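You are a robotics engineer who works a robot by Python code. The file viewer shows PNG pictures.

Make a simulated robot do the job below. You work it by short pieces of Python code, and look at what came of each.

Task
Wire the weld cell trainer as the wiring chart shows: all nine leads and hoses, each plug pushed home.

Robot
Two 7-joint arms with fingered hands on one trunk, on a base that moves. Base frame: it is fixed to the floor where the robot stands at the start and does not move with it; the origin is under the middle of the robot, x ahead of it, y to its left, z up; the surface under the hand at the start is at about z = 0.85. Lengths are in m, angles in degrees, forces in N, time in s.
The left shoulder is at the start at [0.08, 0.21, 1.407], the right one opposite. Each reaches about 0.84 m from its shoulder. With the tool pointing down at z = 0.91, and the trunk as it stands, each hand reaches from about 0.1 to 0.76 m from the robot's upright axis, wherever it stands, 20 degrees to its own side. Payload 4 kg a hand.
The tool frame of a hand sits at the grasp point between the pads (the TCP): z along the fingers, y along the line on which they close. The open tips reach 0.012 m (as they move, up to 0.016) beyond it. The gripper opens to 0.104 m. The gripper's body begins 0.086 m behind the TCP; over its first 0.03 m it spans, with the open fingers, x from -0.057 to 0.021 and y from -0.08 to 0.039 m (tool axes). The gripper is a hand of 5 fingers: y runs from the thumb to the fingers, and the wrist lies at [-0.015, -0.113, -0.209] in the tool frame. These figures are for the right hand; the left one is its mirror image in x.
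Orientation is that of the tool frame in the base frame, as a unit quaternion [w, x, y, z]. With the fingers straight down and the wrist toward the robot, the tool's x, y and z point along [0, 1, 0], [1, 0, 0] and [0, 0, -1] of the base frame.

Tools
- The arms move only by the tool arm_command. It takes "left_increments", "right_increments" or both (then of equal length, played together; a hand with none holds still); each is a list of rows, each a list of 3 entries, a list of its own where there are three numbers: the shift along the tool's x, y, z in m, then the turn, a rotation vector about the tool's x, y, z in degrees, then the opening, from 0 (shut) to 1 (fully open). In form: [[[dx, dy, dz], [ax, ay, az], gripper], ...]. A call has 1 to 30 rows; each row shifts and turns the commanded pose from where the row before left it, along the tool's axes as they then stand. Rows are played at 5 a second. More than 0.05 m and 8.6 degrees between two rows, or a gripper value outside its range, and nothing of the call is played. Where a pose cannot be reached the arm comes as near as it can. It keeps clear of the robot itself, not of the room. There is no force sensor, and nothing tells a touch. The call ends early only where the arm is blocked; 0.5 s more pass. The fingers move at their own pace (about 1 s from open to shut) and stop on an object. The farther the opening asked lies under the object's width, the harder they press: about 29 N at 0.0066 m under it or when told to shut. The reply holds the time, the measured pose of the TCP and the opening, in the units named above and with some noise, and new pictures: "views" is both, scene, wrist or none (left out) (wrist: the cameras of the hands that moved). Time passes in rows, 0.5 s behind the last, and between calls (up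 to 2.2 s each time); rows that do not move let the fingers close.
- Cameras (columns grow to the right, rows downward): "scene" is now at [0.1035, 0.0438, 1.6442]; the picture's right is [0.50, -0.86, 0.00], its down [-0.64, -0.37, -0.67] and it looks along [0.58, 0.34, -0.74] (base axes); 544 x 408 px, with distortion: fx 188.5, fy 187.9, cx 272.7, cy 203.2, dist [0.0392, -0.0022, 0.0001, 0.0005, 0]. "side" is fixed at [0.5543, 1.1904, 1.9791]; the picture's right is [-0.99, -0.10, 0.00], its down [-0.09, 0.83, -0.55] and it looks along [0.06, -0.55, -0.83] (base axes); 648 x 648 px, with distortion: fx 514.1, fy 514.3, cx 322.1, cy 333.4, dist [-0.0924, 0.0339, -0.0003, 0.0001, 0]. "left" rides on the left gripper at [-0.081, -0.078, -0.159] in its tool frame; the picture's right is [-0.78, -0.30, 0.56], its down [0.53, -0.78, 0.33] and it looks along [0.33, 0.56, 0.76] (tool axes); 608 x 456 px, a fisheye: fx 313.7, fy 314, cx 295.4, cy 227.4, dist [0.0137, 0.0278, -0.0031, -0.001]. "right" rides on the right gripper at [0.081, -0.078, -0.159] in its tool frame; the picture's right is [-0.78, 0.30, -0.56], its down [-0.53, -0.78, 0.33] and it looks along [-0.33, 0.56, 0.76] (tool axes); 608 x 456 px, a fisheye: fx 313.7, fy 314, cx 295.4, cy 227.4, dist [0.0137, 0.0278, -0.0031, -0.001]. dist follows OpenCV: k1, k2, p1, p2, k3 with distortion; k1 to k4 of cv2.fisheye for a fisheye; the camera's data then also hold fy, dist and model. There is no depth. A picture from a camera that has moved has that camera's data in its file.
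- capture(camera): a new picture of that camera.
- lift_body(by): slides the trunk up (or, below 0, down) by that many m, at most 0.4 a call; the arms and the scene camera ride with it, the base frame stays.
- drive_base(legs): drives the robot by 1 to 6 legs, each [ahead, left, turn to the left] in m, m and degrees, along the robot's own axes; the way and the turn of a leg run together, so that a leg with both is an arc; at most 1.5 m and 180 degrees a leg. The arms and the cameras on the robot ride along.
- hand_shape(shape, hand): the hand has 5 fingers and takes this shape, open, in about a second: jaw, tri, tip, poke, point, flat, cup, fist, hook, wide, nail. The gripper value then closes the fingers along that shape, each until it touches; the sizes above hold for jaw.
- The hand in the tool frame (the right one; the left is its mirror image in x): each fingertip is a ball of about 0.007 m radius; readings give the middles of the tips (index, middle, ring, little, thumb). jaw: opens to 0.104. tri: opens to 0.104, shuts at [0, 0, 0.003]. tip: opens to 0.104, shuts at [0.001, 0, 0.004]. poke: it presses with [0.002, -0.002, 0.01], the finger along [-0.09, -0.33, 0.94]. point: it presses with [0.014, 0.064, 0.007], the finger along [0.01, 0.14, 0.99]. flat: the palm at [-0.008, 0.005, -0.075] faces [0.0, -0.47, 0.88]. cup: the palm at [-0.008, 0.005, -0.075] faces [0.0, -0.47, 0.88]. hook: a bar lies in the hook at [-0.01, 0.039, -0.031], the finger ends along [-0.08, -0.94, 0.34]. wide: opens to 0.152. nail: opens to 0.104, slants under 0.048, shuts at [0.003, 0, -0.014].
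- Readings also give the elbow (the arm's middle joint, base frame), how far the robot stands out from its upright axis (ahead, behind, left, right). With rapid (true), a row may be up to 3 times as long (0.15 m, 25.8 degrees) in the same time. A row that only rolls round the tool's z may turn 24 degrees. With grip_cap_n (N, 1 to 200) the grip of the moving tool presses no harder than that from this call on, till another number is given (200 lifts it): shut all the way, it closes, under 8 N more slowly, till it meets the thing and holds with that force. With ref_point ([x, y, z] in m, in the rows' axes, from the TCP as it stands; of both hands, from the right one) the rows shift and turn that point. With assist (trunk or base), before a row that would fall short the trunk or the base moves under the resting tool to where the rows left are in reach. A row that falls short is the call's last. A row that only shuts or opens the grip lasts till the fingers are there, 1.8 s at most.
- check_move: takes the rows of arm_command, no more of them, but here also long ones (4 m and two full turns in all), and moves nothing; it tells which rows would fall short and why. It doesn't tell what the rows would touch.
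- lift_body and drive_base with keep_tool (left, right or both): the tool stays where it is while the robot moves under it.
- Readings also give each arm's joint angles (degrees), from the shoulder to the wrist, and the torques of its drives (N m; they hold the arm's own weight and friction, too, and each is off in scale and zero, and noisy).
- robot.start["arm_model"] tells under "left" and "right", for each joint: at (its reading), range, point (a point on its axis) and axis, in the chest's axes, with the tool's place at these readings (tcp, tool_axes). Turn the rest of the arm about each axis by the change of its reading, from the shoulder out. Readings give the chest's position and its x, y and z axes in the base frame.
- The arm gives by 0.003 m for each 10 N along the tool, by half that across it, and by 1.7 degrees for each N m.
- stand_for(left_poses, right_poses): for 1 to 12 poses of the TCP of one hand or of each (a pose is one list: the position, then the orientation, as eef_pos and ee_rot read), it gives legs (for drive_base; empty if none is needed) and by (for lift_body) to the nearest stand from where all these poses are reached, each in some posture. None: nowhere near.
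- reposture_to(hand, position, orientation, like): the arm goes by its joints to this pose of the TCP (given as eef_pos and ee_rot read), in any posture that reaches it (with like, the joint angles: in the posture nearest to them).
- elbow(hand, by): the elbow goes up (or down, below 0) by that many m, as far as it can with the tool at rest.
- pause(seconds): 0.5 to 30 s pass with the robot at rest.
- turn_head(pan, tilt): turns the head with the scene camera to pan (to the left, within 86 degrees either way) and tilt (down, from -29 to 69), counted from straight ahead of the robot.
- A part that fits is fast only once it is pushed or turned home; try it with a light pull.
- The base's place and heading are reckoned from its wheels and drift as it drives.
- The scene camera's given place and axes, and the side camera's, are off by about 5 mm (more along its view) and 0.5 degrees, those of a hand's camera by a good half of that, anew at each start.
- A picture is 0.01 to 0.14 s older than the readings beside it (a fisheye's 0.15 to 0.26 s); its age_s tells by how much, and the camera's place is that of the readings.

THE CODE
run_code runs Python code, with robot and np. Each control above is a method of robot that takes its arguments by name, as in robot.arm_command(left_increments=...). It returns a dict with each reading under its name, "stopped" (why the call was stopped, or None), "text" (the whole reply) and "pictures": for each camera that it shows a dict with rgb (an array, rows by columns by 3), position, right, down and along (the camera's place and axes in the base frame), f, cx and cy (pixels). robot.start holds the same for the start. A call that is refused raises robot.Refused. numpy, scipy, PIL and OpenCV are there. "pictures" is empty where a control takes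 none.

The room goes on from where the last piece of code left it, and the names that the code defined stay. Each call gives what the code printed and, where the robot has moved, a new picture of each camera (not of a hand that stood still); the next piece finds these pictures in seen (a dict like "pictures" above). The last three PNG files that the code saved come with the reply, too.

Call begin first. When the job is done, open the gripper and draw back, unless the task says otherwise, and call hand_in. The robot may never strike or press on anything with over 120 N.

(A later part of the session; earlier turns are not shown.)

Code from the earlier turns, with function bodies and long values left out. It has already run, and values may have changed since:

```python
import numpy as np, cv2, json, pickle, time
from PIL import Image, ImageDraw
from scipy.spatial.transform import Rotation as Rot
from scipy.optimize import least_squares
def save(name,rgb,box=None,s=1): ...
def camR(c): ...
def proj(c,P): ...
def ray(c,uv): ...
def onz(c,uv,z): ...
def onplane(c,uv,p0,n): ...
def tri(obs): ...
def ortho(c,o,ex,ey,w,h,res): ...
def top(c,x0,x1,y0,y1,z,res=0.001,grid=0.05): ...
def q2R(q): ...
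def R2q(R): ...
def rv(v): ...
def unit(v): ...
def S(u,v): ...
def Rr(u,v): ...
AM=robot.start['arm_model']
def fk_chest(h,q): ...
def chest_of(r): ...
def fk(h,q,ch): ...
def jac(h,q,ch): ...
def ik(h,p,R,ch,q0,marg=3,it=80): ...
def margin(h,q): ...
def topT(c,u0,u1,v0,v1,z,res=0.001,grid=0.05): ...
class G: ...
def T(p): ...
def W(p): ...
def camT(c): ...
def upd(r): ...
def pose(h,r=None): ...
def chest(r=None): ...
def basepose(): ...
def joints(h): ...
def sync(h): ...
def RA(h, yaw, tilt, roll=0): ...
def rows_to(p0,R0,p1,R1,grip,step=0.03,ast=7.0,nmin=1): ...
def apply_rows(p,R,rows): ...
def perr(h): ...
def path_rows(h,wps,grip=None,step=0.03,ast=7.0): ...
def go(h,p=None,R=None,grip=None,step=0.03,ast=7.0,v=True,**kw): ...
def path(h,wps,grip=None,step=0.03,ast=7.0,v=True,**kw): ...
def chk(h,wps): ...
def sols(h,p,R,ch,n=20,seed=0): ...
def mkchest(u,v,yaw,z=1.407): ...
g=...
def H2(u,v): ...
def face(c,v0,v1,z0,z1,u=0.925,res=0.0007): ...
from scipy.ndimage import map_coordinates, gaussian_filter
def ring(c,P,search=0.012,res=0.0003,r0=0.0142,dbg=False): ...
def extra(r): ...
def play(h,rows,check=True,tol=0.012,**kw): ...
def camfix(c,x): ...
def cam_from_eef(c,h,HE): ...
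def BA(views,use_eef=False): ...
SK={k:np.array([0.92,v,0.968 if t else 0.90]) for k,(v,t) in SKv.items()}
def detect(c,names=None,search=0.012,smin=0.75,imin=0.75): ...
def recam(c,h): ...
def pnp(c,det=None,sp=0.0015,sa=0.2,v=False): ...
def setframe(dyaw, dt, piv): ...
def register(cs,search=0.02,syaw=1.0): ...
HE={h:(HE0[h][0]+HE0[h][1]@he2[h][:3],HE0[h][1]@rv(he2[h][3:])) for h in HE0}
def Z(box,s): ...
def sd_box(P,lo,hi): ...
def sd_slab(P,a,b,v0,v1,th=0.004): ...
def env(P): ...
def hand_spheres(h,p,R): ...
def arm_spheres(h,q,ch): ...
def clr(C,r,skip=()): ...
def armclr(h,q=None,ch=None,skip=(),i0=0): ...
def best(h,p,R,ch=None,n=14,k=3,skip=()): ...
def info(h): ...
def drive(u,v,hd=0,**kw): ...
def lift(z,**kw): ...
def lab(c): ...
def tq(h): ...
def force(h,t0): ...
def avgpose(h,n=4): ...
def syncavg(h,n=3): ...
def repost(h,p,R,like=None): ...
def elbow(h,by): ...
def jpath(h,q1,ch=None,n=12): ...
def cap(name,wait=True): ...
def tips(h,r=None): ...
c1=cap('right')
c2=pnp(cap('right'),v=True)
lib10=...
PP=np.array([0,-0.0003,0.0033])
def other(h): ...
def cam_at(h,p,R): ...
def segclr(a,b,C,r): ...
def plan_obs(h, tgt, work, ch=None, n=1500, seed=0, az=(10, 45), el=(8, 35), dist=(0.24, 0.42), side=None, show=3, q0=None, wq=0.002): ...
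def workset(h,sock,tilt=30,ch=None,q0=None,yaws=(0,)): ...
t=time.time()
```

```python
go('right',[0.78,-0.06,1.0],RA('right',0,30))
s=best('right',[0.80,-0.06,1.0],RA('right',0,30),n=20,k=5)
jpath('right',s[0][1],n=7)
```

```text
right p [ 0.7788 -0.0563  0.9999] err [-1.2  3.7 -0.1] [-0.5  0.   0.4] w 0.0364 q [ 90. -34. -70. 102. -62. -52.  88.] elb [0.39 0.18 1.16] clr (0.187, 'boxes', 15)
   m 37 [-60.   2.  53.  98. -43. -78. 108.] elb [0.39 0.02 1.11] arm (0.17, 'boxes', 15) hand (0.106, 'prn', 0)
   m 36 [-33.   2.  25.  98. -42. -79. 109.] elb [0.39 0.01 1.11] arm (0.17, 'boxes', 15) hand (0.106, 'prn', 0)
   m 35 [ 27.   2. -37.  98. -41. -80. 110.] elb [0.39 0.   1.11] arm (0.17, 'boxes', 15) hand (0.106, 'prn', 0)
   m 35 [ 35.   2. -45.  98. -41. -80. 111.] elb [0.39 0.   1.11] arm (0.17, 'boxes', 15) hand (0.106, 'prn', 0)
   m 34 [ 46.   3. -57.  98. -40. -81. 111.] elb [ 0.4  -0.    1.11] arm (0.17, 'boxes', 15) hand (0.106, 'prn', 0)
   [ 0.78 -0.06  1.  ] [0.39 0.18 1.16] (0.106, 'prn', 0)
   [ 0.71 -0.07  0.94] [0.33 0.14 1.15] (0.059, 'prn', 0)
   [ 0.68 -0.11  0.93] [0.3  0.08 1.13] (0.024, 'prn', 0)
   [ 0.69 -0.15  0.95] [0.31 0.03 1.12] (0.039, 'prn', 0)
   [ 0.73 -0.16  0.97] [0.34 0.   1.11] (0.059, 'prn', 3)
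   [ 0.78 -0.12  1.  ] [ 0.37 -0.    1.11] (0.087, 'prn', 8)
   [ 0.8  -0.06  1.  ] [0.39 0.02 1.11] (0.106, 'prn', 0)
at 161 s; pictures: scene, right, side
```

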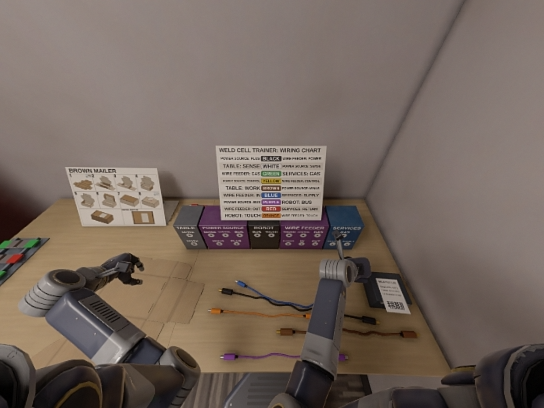

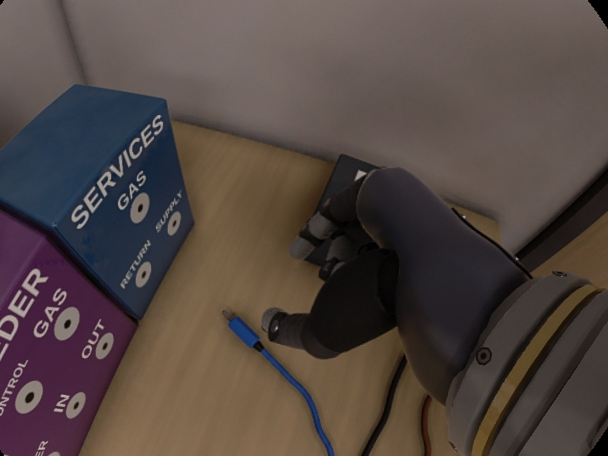

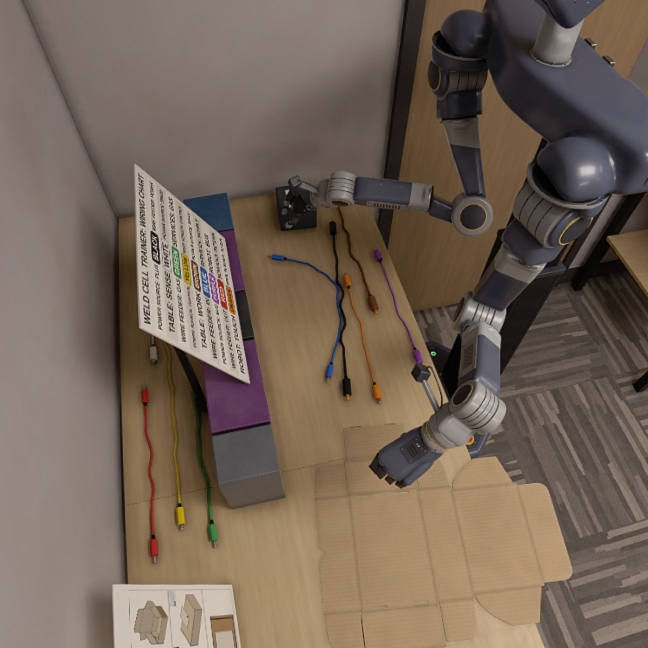

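```python
elbow('right',-0.07)
drive(0.26,0.226,0,keep_tool='right'); info('right')
lift(1.34,keep_tool='both'); info('right'); info('left')
register([cap('right'),cap('left')]); print(basepose())
```

```text
right p [ 0.7789 -0.0571  1.0002] err [-1.1  2.9  0.2] [-0.4  0.   0.1] w 0.0364 q [ 70. -12. -70. 102. -50. -71. 102.] elb [0.36 0.07 1.11] clr (0.185, 'boxes', 15)
base [0.263  0.2225 0.0357] []
right p [ 0.779  -0.057   1.0004] err [0. 0. 0.] [0. 0. 0.] w 0.0364 q [ 49.  20. -73.  90. -26. -88. 123.] elb [ 0.39 -0.08  1.12] clr (0.186, 'boxes', 15)
chest [0.2642 0.2218 1.3424] []
right p [ 0.7777 -0.0576  1.0003] err [0. 0. 0.] [0. 0. 0.] w 0.0364 q [ 45.  26. -69.  99. -22. -99. 118.] elb [ 0.42 -0.09  1.07] clr (0.167, 'table', 23)
left p [0.6568 0.6598 1.0313] err [0. 0. 0.] [0. 0. 0.] w 0.0292 q [ 16.  21.  43. 108.  16. -99. -31.] elb [0.44 0.45 1.06] clr (0.151, 'table', 23)
register n [7, 7] shift mm [-0.2 -0.6  0.9] yaw -0.11 rms 0.32
[ 0.2628  0.2231 -0.0701]
at 169 s; pictures: scene, left, side
```

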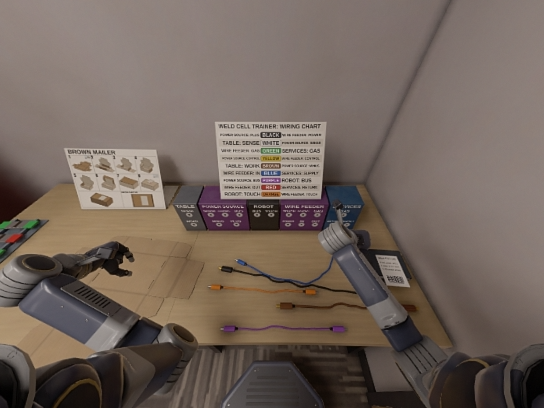

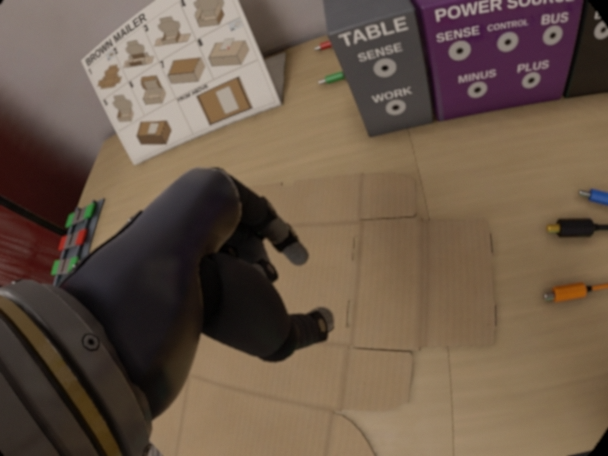

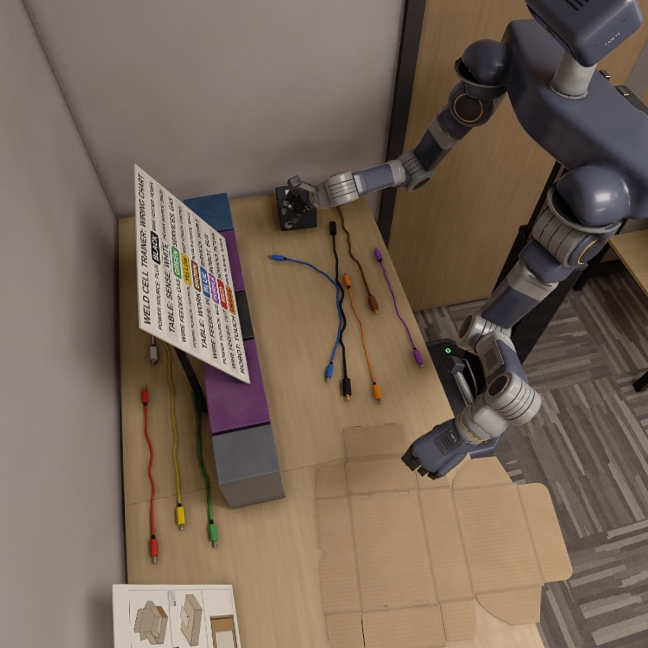

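```python
lib11=r'''
PL={'blue':dict(L=.034,r=.0078,Lp=.013,rp=.003),'red':dict(L=.034,r=.0078,Lp=.013,rp=.003),'green':dict(L=.034,r=.0078,Lp=.013,rp=.003),
    'orange':dict(L=.036,r=.0085,Lp=.012,rp=.0035),'yellow':dict(L=.036,r=.0085,Lp=.012,rp=.0035),'purple':dict(L=.036,r=.0085,Lp=.012,rp=.0035),'white':dict(L=.036,r=.0085,Lp=.012,rp=.0035),
    'black':dict(L=.042,r=.0105,Lp=.013,rp=.0045),'brown':dict(L=.042,r=.0105,Lp=.013,rp=.0045)}
def dvec(yaw,pitch=0):
    y,p=np.radians(yaw),np.radians(pitch); return np.array([np.cos(y)*np.cos(p),np.sin(y)*np.cos(p),np.sin(p)])
def yp(d): return float(np.degrees(np.arctan2(d[1],d[0]))),float(np.degrees(np.arcsin(d[2]/np.linalg.norm(d))))
def like(im,col):
    f=im.astype(np.float32)+4; R,Gn,B=f[...,0],f[...,1],f[...,2]; S=R+Gn+B
    if col=='blue': return (B-R)/S*4
    if col=='green': return (Gn-R)/S*5+0.15
    if col=='red': return (R-Gn*1.35)/S*3
    if col=='purple': return (B-Gn)/S*5+0.2
    if col=='orange': return (R-B)/S*3.2-0.6
    if col=='yellow': return (Gn-B)/S*4-0.45
    if col=='brown': return (R-Gn)/S*6-0.45
    if col=='black': return 1.45-S/np.median(S)*1.7
    if col=='white': return 1.15-(R-B)/S*6
def findplug(c,col,guess,yaw,z=None,half=0.05,res=0.0003,name=None,thr=0.5):
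    m=PL[col]; z=z or 0.8502+m['r']*0.92
    im=ortho(c,[guess[0]+half,guess[1]+half,z],[0,-1,0],[-1,0,0],2*half,2*half,res)
    mk=(like(im,col)>thr).astype(np.uint8); k=int(m['r']*1.35/res)|1
    mk=cv2.morphologyEx(mk,cv2.MORPH_CLOSE,np.ones((3,3),np.uint8))
    op=cv2.morphologyEx(mk,cv2.MORPH_OPEN,cv2.getStructuringElement(cv2.MORPH_ELLIPSE,(k,k)))
    n,l,s,ce=cv2.connectedComponentsWithStats(op); A=m['L']*2*m['r']/res**2
    cand=[i for i in range(1,n) if 0.5*A<s[i,4]<1.9*A]
    vis=im.copy(); out=None
    if cand:
        i=min(cand,key=lambda i:np.hypot(*(ce[i]-half/res)))
        ys,xs=np.nonzero(l==i); X=np.stack([guess[0]+half-ys*res,guess[1]+half-xs*res],-1); C=X.mean(0)
        d=np.linalg.eigh(np.cov(X.T))[1][:,1]
        if d@dvec(yaw)[:2]<0: d=-d
        for it in range(3):
            nn=np.array([-d[1],d[0]]); a=(X-C)@d; b=(X-C)@nn; ts=np.arange(-0.28,0.29,0.04)*m['L']
            mid=[(b[np.abs(a-t)<0.0007].max()+b[np.abs(a-t)<0.0007].min())/2 for t in ts]
            k1,k0=np.polyfit(ts,mid,1); C=C+k0*nn; d=unit(d+k1*nn)
        out=(np.array([C[0],C[1],z]),float(np.degrees(np.arctan2(d[1],d[0]))))
        print(col,'at',out[0],'yaw',round(out[1],1),'len',round(np.ptp(a)*1000,1),'wid',round(np.ptp(b)*1000,1))
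        px=lambda q:(int(round((guess[1]+half-q[1])/res)),int(round((guess[0]+half-q[0])/res)))
        cv2.polylines(vis,[np.array([px(C+d*x*m['L']/2+nn*y*m['r']) for x,y in [(1,1),(1,-1),(-1,-1),(-1,1)]])],True,(255,255,255),1)
        cv2.circle(vis,px(C+d*(m['L']/2+m['Lp'])),3,(255,255,0),1)
    else: print('no plug found',[round(a/A,2) for a in s[1:,4]])
    if name: save(name,np.hstack([vis,np.repeat((np.clip(like(im,col),0,1)*255).astype(np.uint8)[...,None],3,2)]))
    return out
def gpose(h,C,yaw,tilt=30,back=0.002,dz=0.0,roll=0):
    R=RA(h,yaw,tilt,roll); return np.asarray(C)-back*dvec(yaw)+[0,0,dz]-R@PP,R
def fine(h,p,R,n=2):
    # move, then take out the offset between my book-kept command and the real pose
    go(h,p,R,v=False); syncavg(h,n); go(h,p,R,v=False)
'''
open('lib11.py','w').write(lib11); exec(lib11)
fine('right',*gpose('right',[0.811,-0.049,0.858],-23,dz=0.04)); info('right')
c=pnp(cap('right'),v=True); fp=findplug(c,'blue',[0.811,-0.049],-23,name='a.png')
```

```text
right p [ 0.8086 -0.0476  0.9011] err [1.1 0.2 0.2] [ 0.1 -0.   0.4] w 0.0364 q [  19.   34.  -57.   64.  -16. -100.  151.] elb [ 0.49 -0.06  1.08] clr (0.076, 'boxes', 15)
pnp n 5 rms 0.033 dp mm [ 0.5 -0.6 -0.3] da [-0.02  0.07  0.04]
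blue at [ 0.8105 -0.0506  0.8574] yaw -23.0 len 36.3 wid 15.8
at 172 s; pictures: scene, right, side, a.png
```

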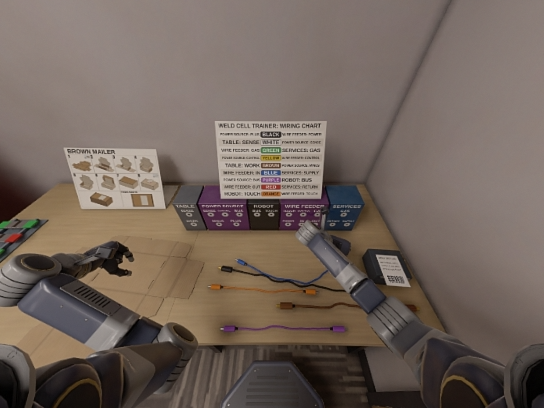

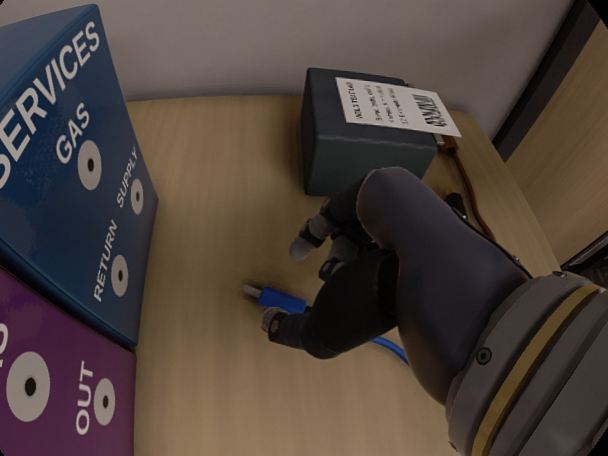

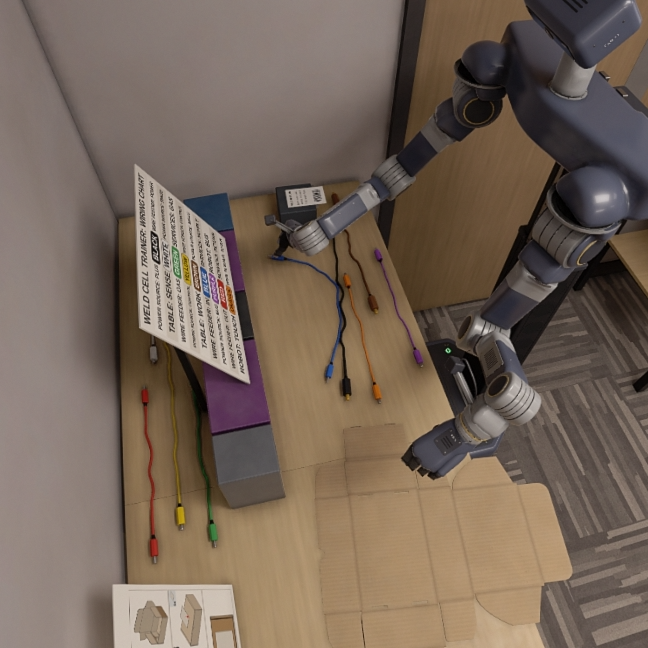

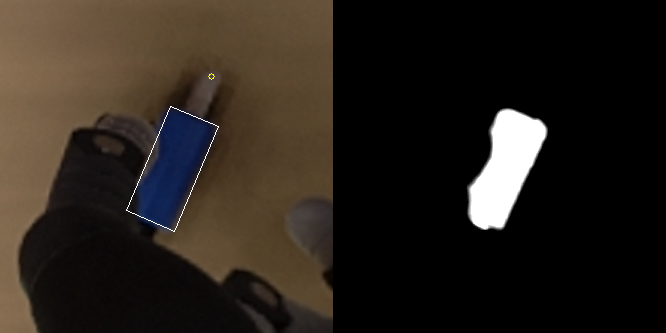

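```python
lib12=r'''
def ft(h): return g.st[h+'_grip_width'],g.st[h+'_fingertips'][0],g.st[h+'_fingertips'][4]
def pick(h,col,C,yaw,tilt=30,back=0.002,capn=25,op=None,lift_=0.025,roll=0,zt=None):
    m=PL[col]; op=op or (2*m['r']+0.016)/0.104
    C=np.array(C,float); zt=zt or max(0.8587,C[2]+0.0003); C[2]=zt
    go(h,grip=op,v=False)
    fine(h,*gpose(h,C,yaw,tilt,back,0.018,roll))
    go(h,*gpose(h,C,yaw,tilt,back,0.009,roll),v=False,step=0.005); go(h,*gpose(h,C,yaw,tilt,back,0.006,roll),v=False); t0=tq(h)
    for dz in [0.004,0.0025,0.001,0.0]:
        go(h,*gpose(h,C,yaw,tilt,back,dz,roll),v=False); F=force(h,t0)
        if F[2]<-2.5: print('touch at dz',dz,F.round(1)); break
    print('tips z',tips(h)[[0,4],2],'F',F.round(1))
    go(h,grip=(2*m['r']+0.005)/0.104,v=False); go(h,grip=0.0,grip_cap_n=capn,v=False); upd(robot.pause(seconds=0.5)); print('held',ft(h))
    if lift_:
        go(h,g.cmd[h][0]+[0,0,lift_],step=0.008); print('lifted',ft(h))
def crop(c,P,half=60,s=4):
    uv=proj(c,P); x0,y0=int(round(uv[0]))-half,int(round(uv[1]))-half
    im=Image.fromarray(np.asarray(c['rgb']).astype(np.uint8)).crop((x0,y0,x0+2*half,y0+2*half)).resize((2*half*s,2*half*s),Image.BICUBIC)
    return np.array(im),(x0,y0,s)
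def bright(im,gam=0.75): return (255*(im/255.)**gam).astype(np.uint8)
'''
open('lib12.py','w').write(lib12); exec(lib12)
pick('right','blue',[0.811,-0.0497,0.8574],-23)
c0=cap('right')
R=RA('right',0,30); go('right',SK['S.supply']+[-0.065,0,0]-R@PP,R,step=0.012,ast=4)
c1=pnp(cap('right'),v=True); print(ft('right'))
save('a.png',np.hstack([bright(c['rgb'][215:335,200:320]) for c in [c0,c1]]),None,5)
O=plan_obs('left',SK['S.supply']+[-0.03,0,0],workset('right','S.supply'),n=12000,show=6,dist=(0.24,0.5))
```

```text
tips z [0.8598 0.8616] F [-0.8 -0.2 -2.5]
held (0.0178, [0.0017, 0.0123, 0.0032], [0.0007, -0.0135, 0.0017])
right p [ 0.8065 -0.0494  0.8879] err [-1.  -0.9  1.3] [0.1 0.2 0.4] w 0.0178 q [ 18.  33. -56.  62. -17. -98. 152.] elb [ 0.48 -0.06  1.08] clr (0.069, 'boxes', 15)
lifted (0.0178, [0.0017, 0.0123, 0.0032], [0.0007, -0.0135, 0.0017])
right p [ 0.8523 -0.1215  0.9044] err [-1.1 -1.2  1.5] [-0.4  0.2  0.1] w 0.0178 q [ 41.  32. -64.  69. -17. -75. 125.] elb [ 0.45 -0.1   1.08] clr (0.068, 'boxes', 15)
pnp n 3 rms 0.009 dp mm [ 0.2  1.  -1.7] da [0.04 0.08 0.06]
(0.0178, [0.0017, 0.0123, 0.0032], [0.0007, -0.0135, 0.0017])
842 found
0.485 p [ 0.743 -0.009  0.932] z [ 0.21 -0.96 -0.2 ] q [-40.  64. 115.  23. -42. -79. 125.] D,az,el 0.3 15 9 [493. 362.]
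0.493 p [0.747 0.014 0.919] z [ 0.11 -0.94 -0.31] q [-51.  47.  51.  44.   3. -79. 118.] D,az,el 0.31 12 22 [516. 314.]
0.503 p [ 0.694 -0.058  0.934] z [ 0.44 -0.9  -0.  ] q [-56.  27.  22.  56.  47. -50. 143.] D,az,el 0.31 34 11 [538. 276.]
0.515 p [0.695 0.063 0.948] z [-0.01 -0.97  0.26] q [-24.  20.   6.  57.  69. -73.  91.] D,az,el 0.37 17 11 [519. 159.]
0.521 p [0.786 0.003 0.936] z [ 0.74 -0.68 -0.02] q [-58.  29.  40.  56.  41. -44. 152.] D,az,el 0.35 25 8 [377. 276.]
0.534 p [0.687 0.002 0.939] z [ 0.41 -0.9  -0.13] q [-67.  29.  53.  66.  34. -73. 146.] D,az,el 0.36 29 11 [515. 328.]
at 186 s; pictures: scene, right, side, a.png
```

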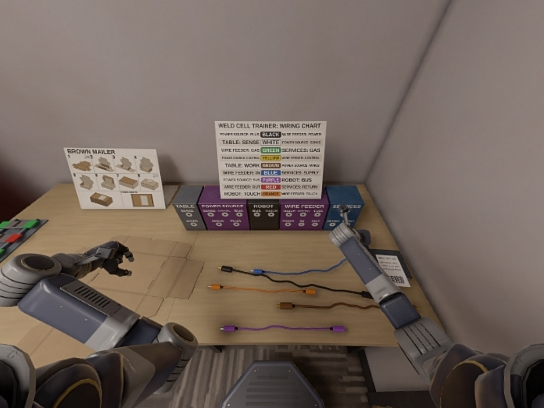

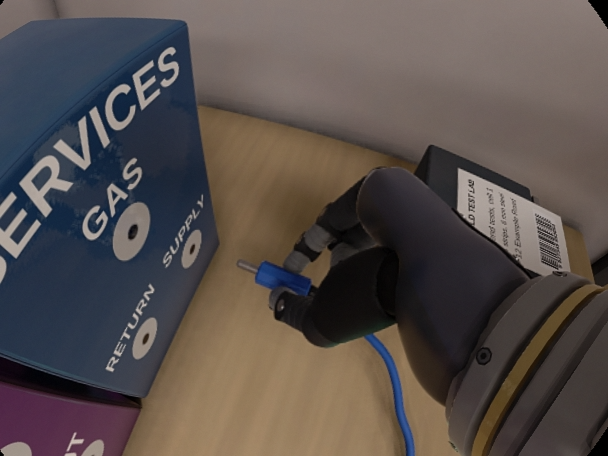

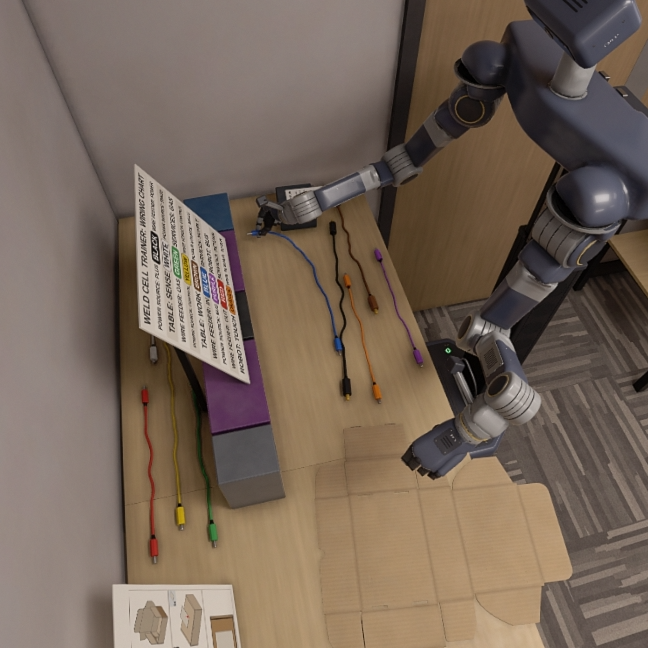

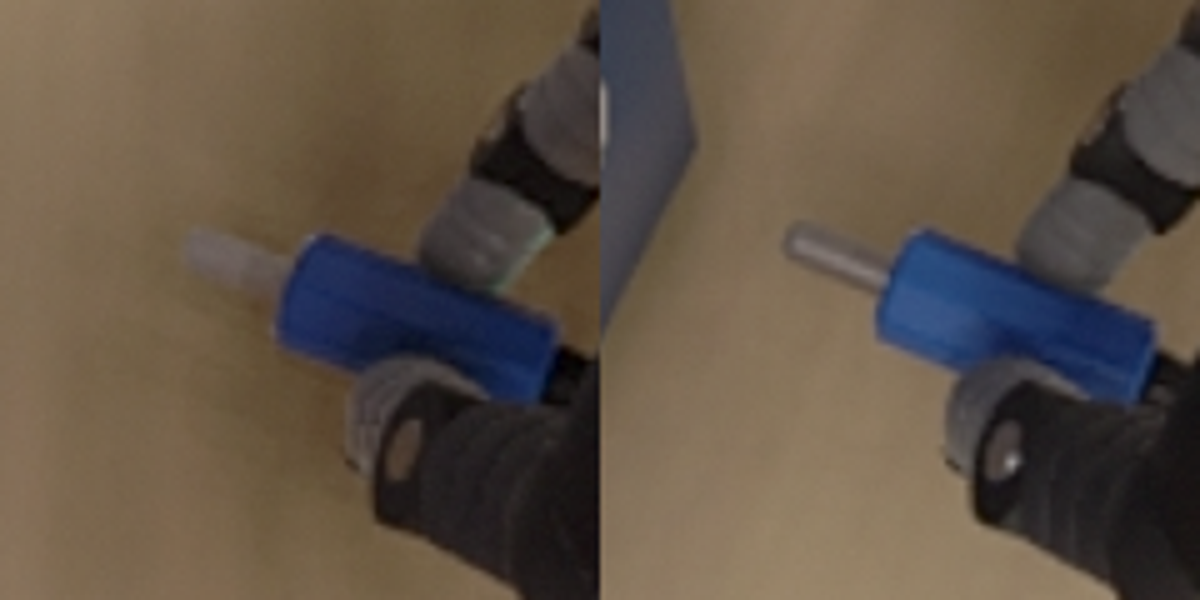

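```python
lib13=r'''
def jgo(h,q1,p1=None,R1=None,n=None,minc=0.02,zmin=None,dry=False,grip=None):
    ch=chest(); q0=joints(h); q1=np.array(q1,float); n=n or max(2,int(np.abs(q1-q0).max()/12)); wps=[]; worst=(9,); w2=9
    Co,ro=arm_spheres(other(h),joints(other(h)),ch)
    pa,Ra,_,_=fk(h,q0,ch); pb,Rb,_,_=fk(h,q1,ch); oa=g.cmd[h][0]-pa; ob=(np.array(p1)-pb) if p1 is not None else oa
    for t in np.linspace(0,1,n+1)[1:]:
        q=q0+(q1-q0)*t; p,R,_,_=fk(h,q,ch); p=p+oa*(1-t)+ob*t
        if zmin and t<1 and p[2]<zmin:
            p[2]=zmin; q,_=ik(h,p,R,ch,q)
        C,r=arm_spheres(h,q,ch); C=np.vstack([C,p]); r=np.r_[r,0.02]
        worst=min(worst,clr(C,r)); w2=min(w2,(np.linalg.norm(C[:,None]-Co[None],axis=2)-r[:,None]-ro[None]).min())
        wps.append((p,R))
    if R1 is not None: wps[-1]=(np.array(p1,float),R1)
    print('way: clearance',worst,'to other arm',round(w2,3),'lowest',round(min(w[0][2] for w in wps),3))
    if dry: return wps
    if worst[0]<minc or w2<0.015: raise RuntimeError('too close')
    return path(h,wps,grip=grip,step=0.04,ast=8)
'''
open('lib13.py','w').write(lib13); exec(lib13)
o=O[3]; jgo('left',o[3],o[1],o[2],zmin=0.98,grip=0.1)
cl=pnp(cap('left'),v=True); cr=pnp(cap('right'),v=True)
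P=SK['S.supply']+[-0.04,0,0]
a,ia=crop(cr,P,70,5); b,ib=crop(cl,P,50,7); print(ia,ib); save('a.png',np.hstack([bright(a),bright(b)]))
```

```text
way: clearance (0.036, 'table', 1) to other arm 0.063 lowest 0.948
left p [0.6944 0.061  0.9506] err [-0.6 -2.5  2.4] [-0.2 -0.2 -0. ] w 0.0087 q [-51.  25.  50.  58.  50. -82.  86.] elb [0.4  0.33 1.06] clr (0.076, 'table', 12)
pnp n 3 rms 0.059 dp mm [-0.8  1.  -3.5] da [-0.24  0.05  0.02]
pnp n 3 rms 0.011 dp mm [0.3 1.  0.4] da [ 0.04  0.12 -0.01]
(176, 199, 5) (461, 111, 7)
at 192 s; pictures: scene, left, side, a.png
```

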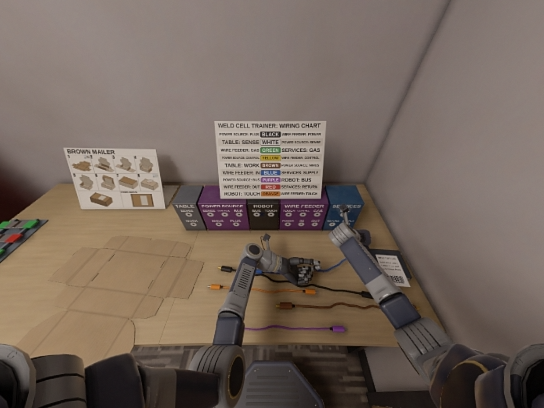

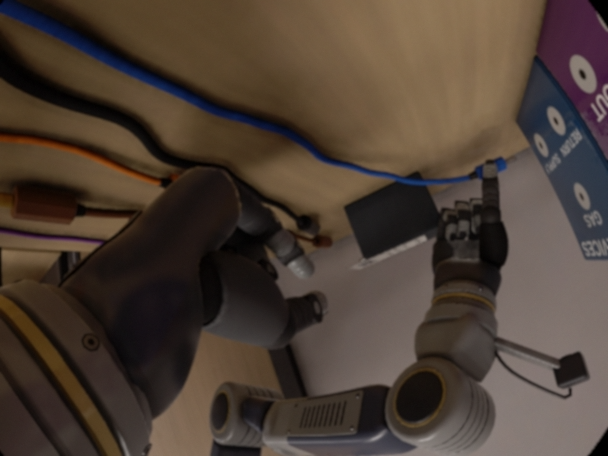

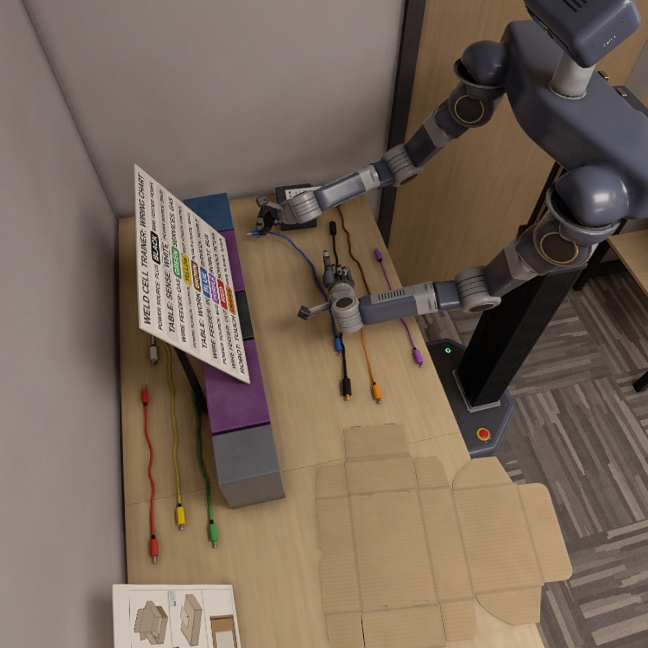

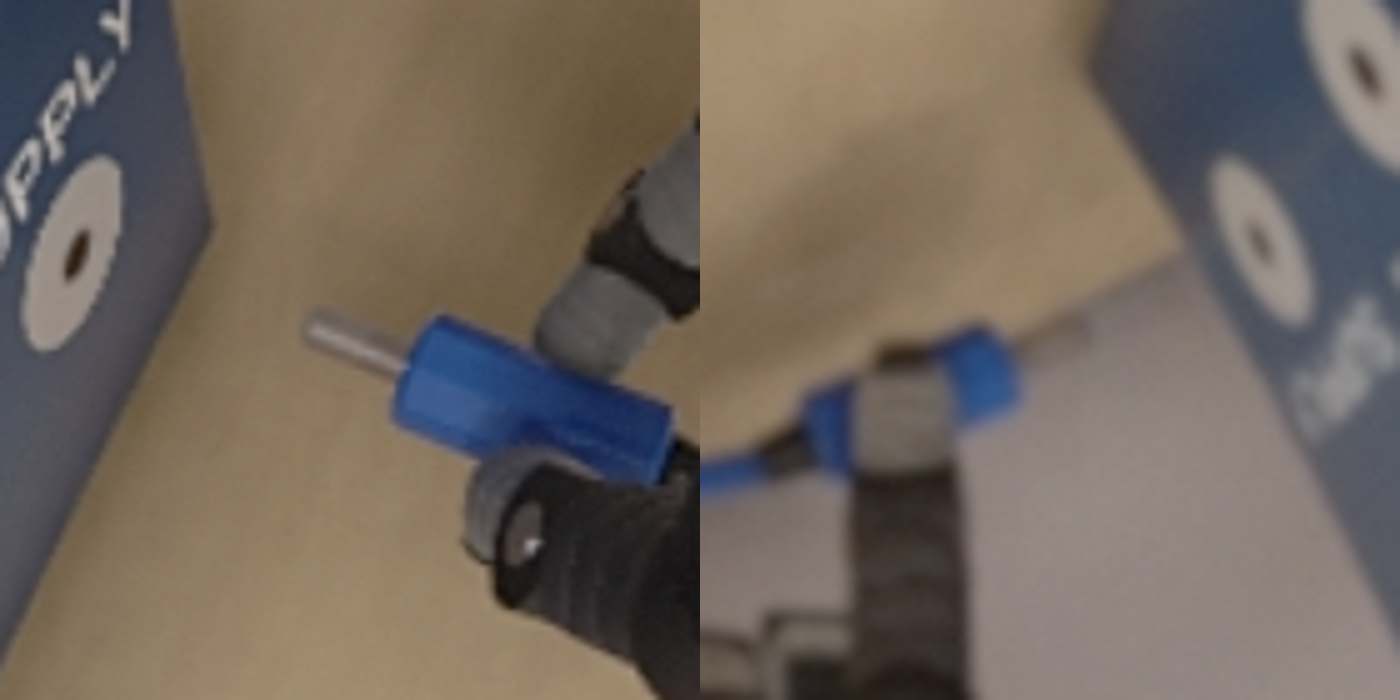

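```python
lib14=r'''
def samp(im,uv):
    sh=uv.shape[:-1]; uv=uv.reshape(-1,2)
    if im.ndim==2: return map_coordinates(im,[uv[:,1],uv[:,0]],order=1,mode='nearest').reshape(sh)
    return np.stack([map_coordinates(im[...,k],[uv[:,1],uv[:,0]],order=1,mode='nearest') for k in range(3)],-1).reshape(sh+(3,))
def finger_spheres(h,st):
    p,R=pose(h,st); f=np.array(st[h+'_fingertips']); S=[];r=[]
    for tip,pts in [(f[4],[((0,0,0),.0105),((0,-.004,-.007),.0115),((0,-.007,-.014),.0115),((0,-.009,-.022),.0115),((0,-.011,-.032),.014),((0,-.013,-.045),.021),((0,-.014,-.06),.025)]),
                    (f[0],[((0,0,0),.009),((0,.004,-.008),.010),((0,.008,-.016),.011),((0,.012,-.026),.011)])]:
        for o,rr in pts: S.append(tip+o); r.append(rr)
    return p+np.array(S)@R.T,np.array(r)
def occl(c,P,F,marg=0.0):
    O=np.asarray(c['position']); e=P-O; L=np.linalg.norm(e,axis=1); e=e/L[:,None]
    t=(F[0]-O)@e.T; dd=np.linalg.norm((F[0]-O)[:,None]-t[...,None]*e[None],axis=2)
    return ((dd<F[1][:,None]+marg)&(t<L[None]+0.002)).any(0)
def model_pts(c,x,m,dr,dl):
    C=x[:3]; d=dvec(x[3],x[4]); w=unit(np.asarray(c['position'])-C); n=unit(np.cross(d,w)); f=np.cross(n,d)
    L=m['L']/2+dl; r=m['r']+dr; P=[];N=[];K=[]
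    for t in np.linspace(-1,1,15)*(m['L']/2-0.0028):
        for s in(-1,1): P.append(C+t*d+s*r*n); N.append(s*n); K.append(0)
    sg=np.sign(w@d)
    for e in(-1,1):
        for s in(-0.62,-0.5,0.5,0.62):
            P.append(C+e*L*d+s*r*n-e*sg*f*r*np.sqrt(1-s*s)); N.append(e*d); K.append(1)
    for t in np.linspace(0.35,0.8,5): P.append(C+(m['L']/2+t*m['Lp'])*d); N.append(n); K.append(2)
    return np.array(P),np.array(N),np.array(K)
def fitplug(col,cams,x0,F=None,pin=True,sp=0.004,sa=12,v=True):
    m=PL[col]; x=np.r_[x0,np.zeros(2*len(cams))]; x00=x.copy()
    LK=[like(np.asarray(c['rgb']),col).astype(float) for c in cams]; IM=[np.asarray(c['rgb']).astype(float) for c in cams]
    for rng in [0.0055,0.004,0.003,0.0025,0.0022]:
        obs=[]
        for i,c in enumerate(cams):
            P,N,K=model_pts(c,x,m,x[5+2*i],x[6+2*i]); uv=proj(c,P); dn=(proj(c,P+N*0.001)-uv); sc=np.linalg.norm(dn,axis=1)
            ax=unit(proj(c,x[:3]+0.001*dvec(x[3],x[4]))-proj(c,x[:3])); pn=np.array([-ax[1],ax[0]])
            nn=np.where((K==1)[:,None],np.sign(dn@ax)[:,None]*ax,np.sign(dn@pn)[:,None]*pn); ppm=np.median(sc[K==0])*1000
            ok=np.ones(len(P),bool) if F is None else ~occl(c,P,F,0.0008)
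            off=np.zeros(len(P)); wt=np.zeros(len(P))
            for j in np.nonzero(ok)[0]:
                if K[j]<2:
                    hw=max(rng*ppm,3.2); s=np.arange(-hw,hw+.01,0.25); U=uv[j]+s[:,None]*nn[j]
                    lk=samp(LK[i],U); drop=np.clip(lk,-0.2,1.3); drop=drop[:3].mean()-drop[-3:].mean()
                    if drop<0.25: continue
                    if rng>0.0035: gd=np.maximum(-np.gradient(np.clip(lk,-0.2,1.3)),0)
                    else:
                        cl_=samp(IM[i],U); dc=cl_[:3].mean(0)-cl_[-3:].mean(0); gd=np.maximum(-np.gradient(cl_@unit(dc)),0)
                    gd=np.maximum(gd-0.4*gd.max(),0); off[j]=(gd*s).sum()/(gd.sum()+1e-9); wt[j]=1 if K[j]==0 else 0.7
                elif pin and rng<0.0035 and ppm>1100:
                    hw=(m['rp']+0.0025)*ppm; s=np.arange(-hw,hw+.01,0.25); cl_=samp(IM[i],uv[j]+s[:,None]*nn[j])
                    a,b=cl_[:4].mean(0),cl_[-4:].mean(0)
                    if np.linalg.norm(a-b)>18: continue
                    D=np.linalg.norm(cl_-(a+(b-a)*np.linspace(0,1,len(s))[:,None]),axis=1)
                    if D.max()<14: continue
                    k=np.nonzero(D>max(8,0.3*np.percentile(D,85)))[0]; wd=(s[k[-1]]-s[k[0]])/ppm
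                    if abs(wd-2*m['rp'])<0.002: off[j]=(s[k[0]]+s[k[-1]])/2; wt[j]=1.3
            obs.append((uv+off[:,None]*nn,nn,wt,K))
        def f(x):
            out=[]
            for i,c in enumerate(cams):
                U,nn,wt,K=obs[i]; P,_,_=model_pts(c,x,m,x[5+2*i],x[6+2*i]); out.append(((proj(c,P)-U)*nn).sum(1)*wt/0.35)
            return np.r_[np.concatenate(out),(x-x00)/np.r_[[sp]*3,sa,sa,[0.0004,0.0006]*len(cams)]]
        s=least_squares(f,x,x_scale=np.r_[[.001]*3,1,1,[.001]*(2*len(cams))],loss='soft_l1'); x=s.x
    cov=np.linalg.inv(s.jac.T@s.jac); sd=np.sqrt(np.diag(cov))
    d=dvec(x[3],x[4]); res=dict(x=x[:5],C=x[:3],d=d,tip=x[:3]+(m['L']/2+m['Lp'])*d,obs=obs,col=col,cams=cams,sd=sd[:5])
    if v: print('fit C',x[:3],'yaw %.1f pitch %.1f'%(x[3],x[4]),'sd',(sd[:3]*1000).round(1),sd[3:5].round(1),'n',[(int(((o[2]>0)&(o[3]<2)).sum()),int(((o[2]>0)&(o[3]==2)).sum())) for o in obs],'dr,dl',(x[5:]*1000).round(1),'rms',round(float(np.sqrt(np.sum(s.fun**2)/max(1,sum((o[2]>0).sum() for o in obs))))*.35,2))
    return res
def overlay(res,sock=None,name='a.png',size=520):
    m=PL[res['col']]; C,d=res['C'],res['d']; ims=[]
    for c,o in zip(res['cams'],res['obs']):
        P=C+0.014*d; ppm=c['f']/np.linalg.norm(P-c['position']); half=int(0.048*ppm); s=max(2,int(round(size/2/half))); half=size//2//s
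        im,(x0,y0,s)=crop(c,P,half,s); im=bright(im).copy(); im=cv2.copyMakeBorder(im,0,size-im.shape[0],0,size-im.shape[1],cv2.BORDER_CONSTANT)
        px=lambda uv:np.round(((np.asarray(uv)-[x0,y0]+.5)*s-.5)*16).astype(np.int32)
        a=unit(np.cross(d,[0,0,1.])); b=np.cross(d,a); an=np.linspace(0,2*np.pi,24)[:,None]; circ=np.cos(an)*a+np.sin(an)*b
        for t0,t1,r in [(-m['L']/2,m['L']/2,m['r']),(m['L']/2,m['L']/2+m['Lp'],m['rp'])]:
            cv2.polylines(im,[cv2.convexHull(px(proj(c,np.vstack([C+t0*d+r*circ,C+t1*d+r*circ]))))],True,(0,255,0),1,cv2.LINE_AA,4)
        for U,wt in zip(o[0],o[2]):
            if wt>0: cv2.circle(im,tuple(int(z) for z in px(U)),24,(255,0,0),-1,cv2.LINE_AA,4)
        if sock:
            cv2.polylines(im,[px(proj(c,SK[sock]+0.0137*(np.cos(an)*[0,1,0]+np.sin(an)*[0,0,1])))],True,(0,255,255),1,cv2.LINE_AA,4)
            cv2.polylines(im,[px(proj(c,SK[sock]-np.array([[0,0,0],[0.09,0,0]])))],False,(255,255,0),1,cv2.LINE_AA,4)
        ims.append(im)
    save(name,np.hstack(ims))
def tool_of(c):
    h=c['h']; R=camR(c)@HE[h][1].T; return np.asarray(c['position'])-R@HE[h][0],R
def nominal(h,c,tilt=30,back=0.002):
    p,R=tool_of(c); d=R@RA(h,0,tilt).T@np.array([1.,0,0]); return np.r_[p+R@PP+back*d,yp(d)]
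'''
open('lib14.py','w').write(lib14); exec(lib14)
x0=nominal('right',cr); print(x0)
res=fitplug('blue',[cr,cl],x0,finger_spheres('right',cr['st'])); overlay(res,'S.supply',size=640); print((res['tip']-SK['S.supply'])*1000)
```

```text
[ 0.8557 -0.1214  0.8988  0.021  -0.2551]
fit C [ 0.8556 -0.1208  0.8969] yaw -4.6 pitch 2.9 sd [0.2 0.2 0.2] [1.1 0.9] n [(16, 0), (16, 0)] dr,dl [-0.  -0.3 -0.6 -0.8] rms 0.21
[-34.4966  -3.1404  -1.5647]
at 192 s; pictures: a.png
```

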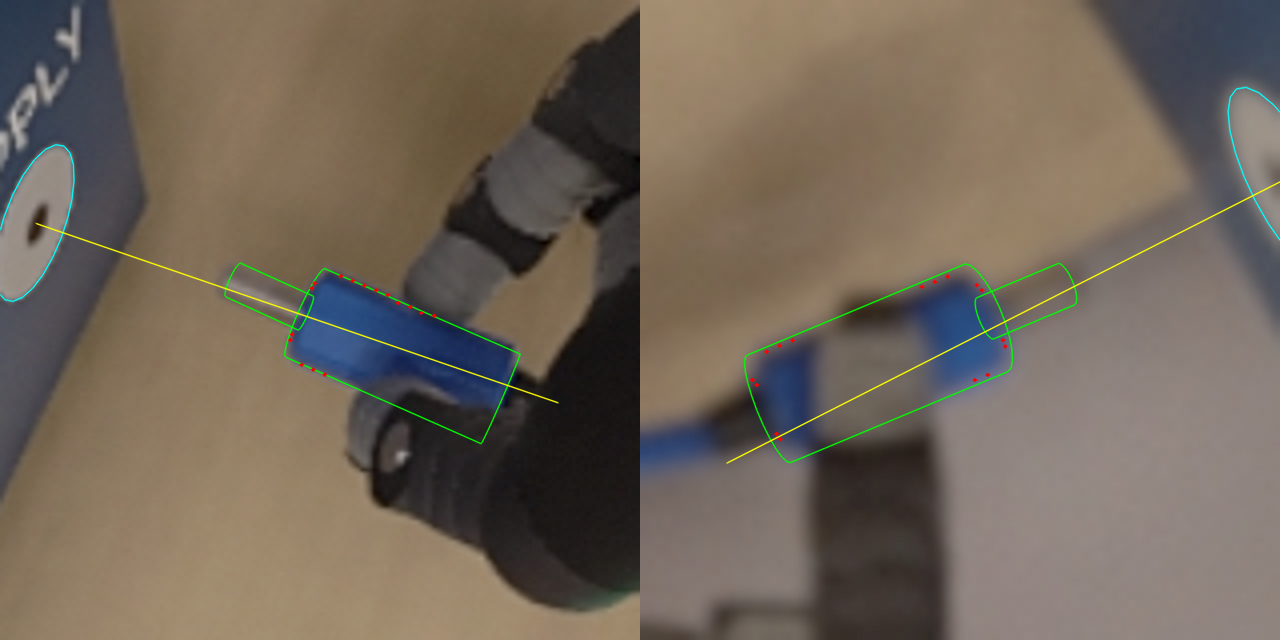

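```python
m=PL['blue']; P,N,K=model_pts(cr,res['x'],m,0,0); j=np.nonzero(K==2)[0][2]
print(samp(cr['rgb'].astype(float),proj(cr,P[j]+np.linspace(-.0055,.0055,23)[:,None]*N[j])).round(0).T)
lib15=r'''
def correct(h,res,sock,gap,dv=0,dz=0,rot=1.0,yaw=0,pitch=0,**kw):
    # turn about the plug and shift so that the pin's tip stands gap before the socket's face
    d=res['d']; dt=dvec(yaw,pitch); ax=np.cross(d,dt); ang=np.degrees(np.arcsin(min(1,np.linalg.norm(ax)))); Q=rv(unit(ax+1e-12)*ang*rot)
    pm,Rm=tool_of(res['cams'][0]); tgt=SK[sock]+[-gap,dv,dz]
    pn=tgt+Q@(pm-res['tip']); pc,Rc=g.cmd[h]
    print('correct: turn %.1f shift'%(ang*rot),((pn-pm)*1000).round(1))
    return go(h,pc+(pn-pm),Q@Rc,step=0.008,ast=3,**kw)
def look(h,col,sock,x0=None,name='a.png',obs=True,tilt=30,size=520,**kw):
    c=cap(h); c=pnp(c,v=True); cams=[c]
    if obs: cams.append(pnp(cap(other(h),False),v=True))
    if x0 is None:
        if g.inhand is not None:
            p,R=tool_of(c); x0=np.r_[p+R@g.inhand[0],yp(R@g.inhand[1])]
        else: x0=nominal(h,c,tilt)
    res=fitplug(col,cams,x0,finger_spheres(h,c['st']),**kw); p,R=tool_of(c); g.inhand=((res['C']-p)@R,res['d']@R)
    print('tip-socket mm',((res['tip']-SK[sock])*1000).round(1),'in hand',((g.inhand[0]-PP)*1000).round(1),g.inhand[1].round(3),ft(h))
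    if name: overlay(res,sock,name,size)
    return res
'''
open('lib15.py','w').write(lib15); exec(lib15)
p,R=tool_of(cr); g.inhand=((res['C']-p)@R,res['d']@R)
correct('right',res,'S.supply',0.012)
res=look('right','blue','S.supply',size=640)
```

```text
[[112. 113. 112. 110. 103.  95.  90.  93. 108. 118. 116. 104.  90.  83.  82.  85.  88.  89.  89.  89.  90.  90.  91.]
 [ 91.  91.  91.  89.  83.  77.  74.  80.  96. 106. 105.  92.  79.  72.  70.  71.  72.  72.  71.  72.  72.  72.  73.]
 [ 66.  66.  67.  67.  64.  62.  62.  69.  87.  99.  99.  88.  74.  67.  64.  63.  61.  57.  51.  49.  49.  49.  50.]]
correct: turn 5.4 shift [22.7  0.5  3.3]
right p [ 0.8749 -0.1197  0.9069] err [-1.1  0.1  0.7] [-0.1  0.   0.1] w 0.0153 q [ 37.  37. -62.  65. -12. -73. 120.] elb [ 0.47 -0.11  1.1 ] clr (0.052, 'boxes', 15)
pnp n 3 rms 0.007 dp mm [ 0.   0.9 -1.6] da [0.06 0.07 0.  ]
pnp n 3 rms 0.041 dp mm [-1.6  2.1 -2.7] da [-0.19 -0.01  0.04]
fit C [ 0.8786 -0.1167  0.9012] yaw -3.1 pitch 7.3 sd [0.2 0.3 0.2] [1.4 0.8] n [(15, 0), (18, 0)] dr,dl [-0.2  0.4 -0.6 -0.9] rms 0.29
tip-socket mm [-11.7   1.6   5. ] in hand [ 1.7 -1.3  2.1] [0.933 0.135 0.333] (0.0153, [0.0011, 0.0106, 0.003], [0.0007, -0.0135, 0.0017])
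at 194 s; pictures: scene, right, side, a.png
```

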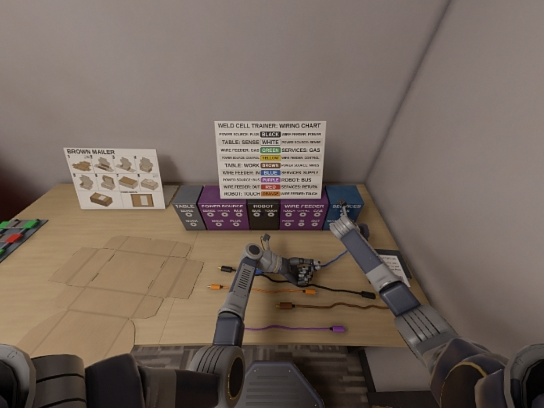

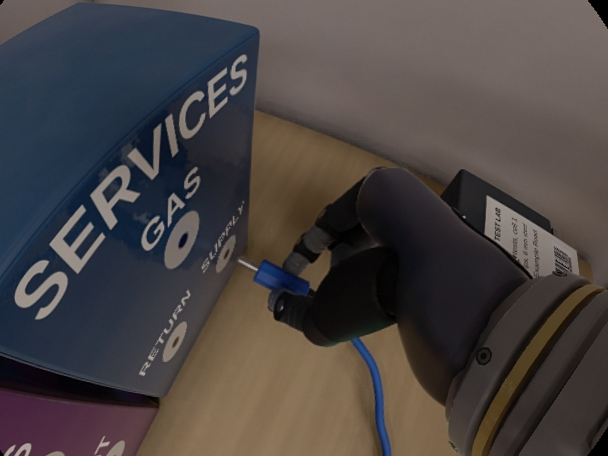

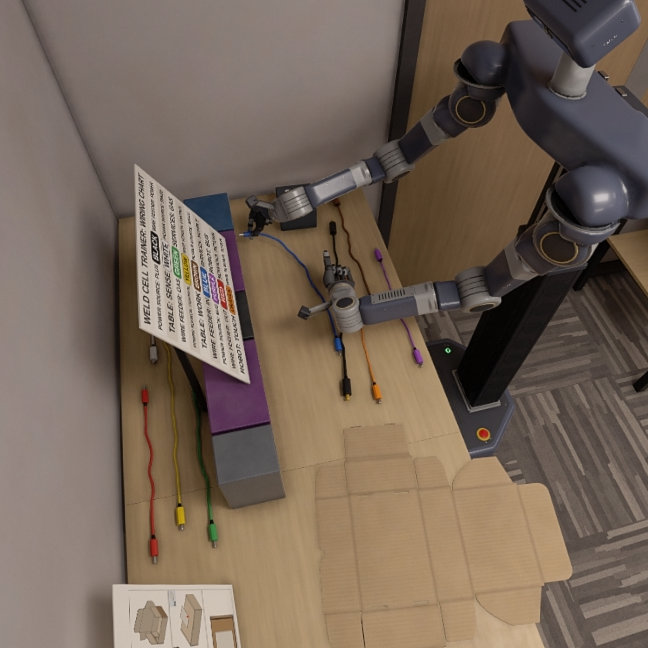

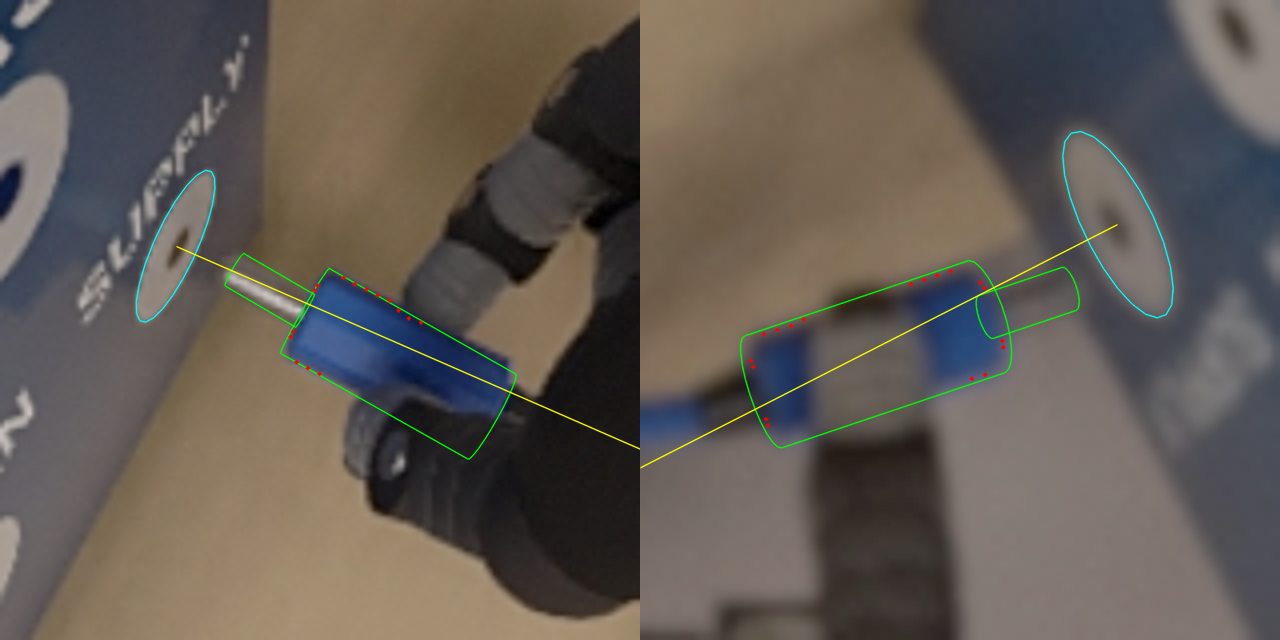

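```python
src=open('lib14.py').read()
src=src.replace("((0,-.007,-.014),.0115),((0,-.009,-.022),.0115),((0,-.011,-.032),.014),((0,-.013,-.045),.021),((0,-.014,-.06),.025)","((0,-.008,-.014),.0105),((0,-.012,-.022),.010),((0,-.015,-.032),.011),((0,-.018,-.045),.015),((0,-.018,-.06),.02)")
src=src.replace("(f[0],[((0,0,0),.009),((0,.004,-.008),.010),","(f[0],[((0,0,0),.0085),((0,.004,-.008),.009),")
src=src.replace("return ((dd<F[1][:,None]+marg)&(t<L[None]+0.002)).any(0)","return ((dd<F[1][:,None]+marg)&(t<L[None]+0.03)).any(0)")
src=src.replace("""                    if np.linalg.norm(a-b)>18: continue
                    D=np.linalg.norm(cl_-(a+(b-a)*np.linspace(0,1,len(s))[:,None]),axis=1)
""","""                    if np.linalg.norm(a/a.sum()-b/b.sum())>0.04: continue
                    bg=(a+(b-a)*np.linspace(0,1,len(s))[:,None]); D=400*np.linalg.norm(cl_/cl_.sum(1,keepdims=True)-bg/bg.sum(1,keepdims=True),axis=1)
""").replace("k=np.nonzero(D>max(8,0.3*np.percentile(D,85)))[0]","k=np.nonzero(D>max(8,0.45*np.percentile(D,85)))[0]")
open('lib14.py','w').write(src); exec(src)
r0=fitplug('blue',[cr,cl],nominal('right',cr),finger_spheres('right',cr['st']))
r1=fitplug('blue',res['cams'],res['x'],finger_spheres('right',res['cams'][0]['st']))
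res=look('right','blue','S.supply',size=640); print(g.st['time_s'])
```

```text
fit C [ 0.8557 -0.1211  0.8968] yaw -3.7 pitch 3.1 sd [0.2 0.2 0.2] [0.6 0.8] n [(13, 5), (16, 0)] dr,dl [ 0.1 -0.3 -0.6 -0.8] rms 0.24
fit C [ 0.8788 -0.1175  0.9011] yaw -0.8 pitch 7.8 sd [0.2 0.2 0.2] [0.6 0.8] n [(13, 5), (18, 0)] dr,dl [-0.   0.1 -0.6 -0.8] rms 0.2
pnp n 3 rms 0.005 dp mm [-0.   1.  -1.4] da [0.04 0.05 0.01]
pnp n 3 rms 0.038 dp mm [-1.7  2.2 -2.7] da [-0.19 -0.    0.06]
fit C [ 0.8793 -0.1177  0.9012] yaw -1.6 pitch 13.7 sd [0.2 0.2 0.3] [0.6 0.9] n [(13, 5), (18, 0)] dr,dl [ 0.  -0.7 -0.5 -0.9] rms 0.27
tip-socket mm [-11.6   1.5   8.3] in hand [ 2.1 -0.3  2.6] [0.968 0.106 0.227] (0.0153, [0.0011, 0.0106, 0.003], [0.0007, -0.0135, 0.0017])
197.3
at 198 s; pictures: scene, side, a.png
```

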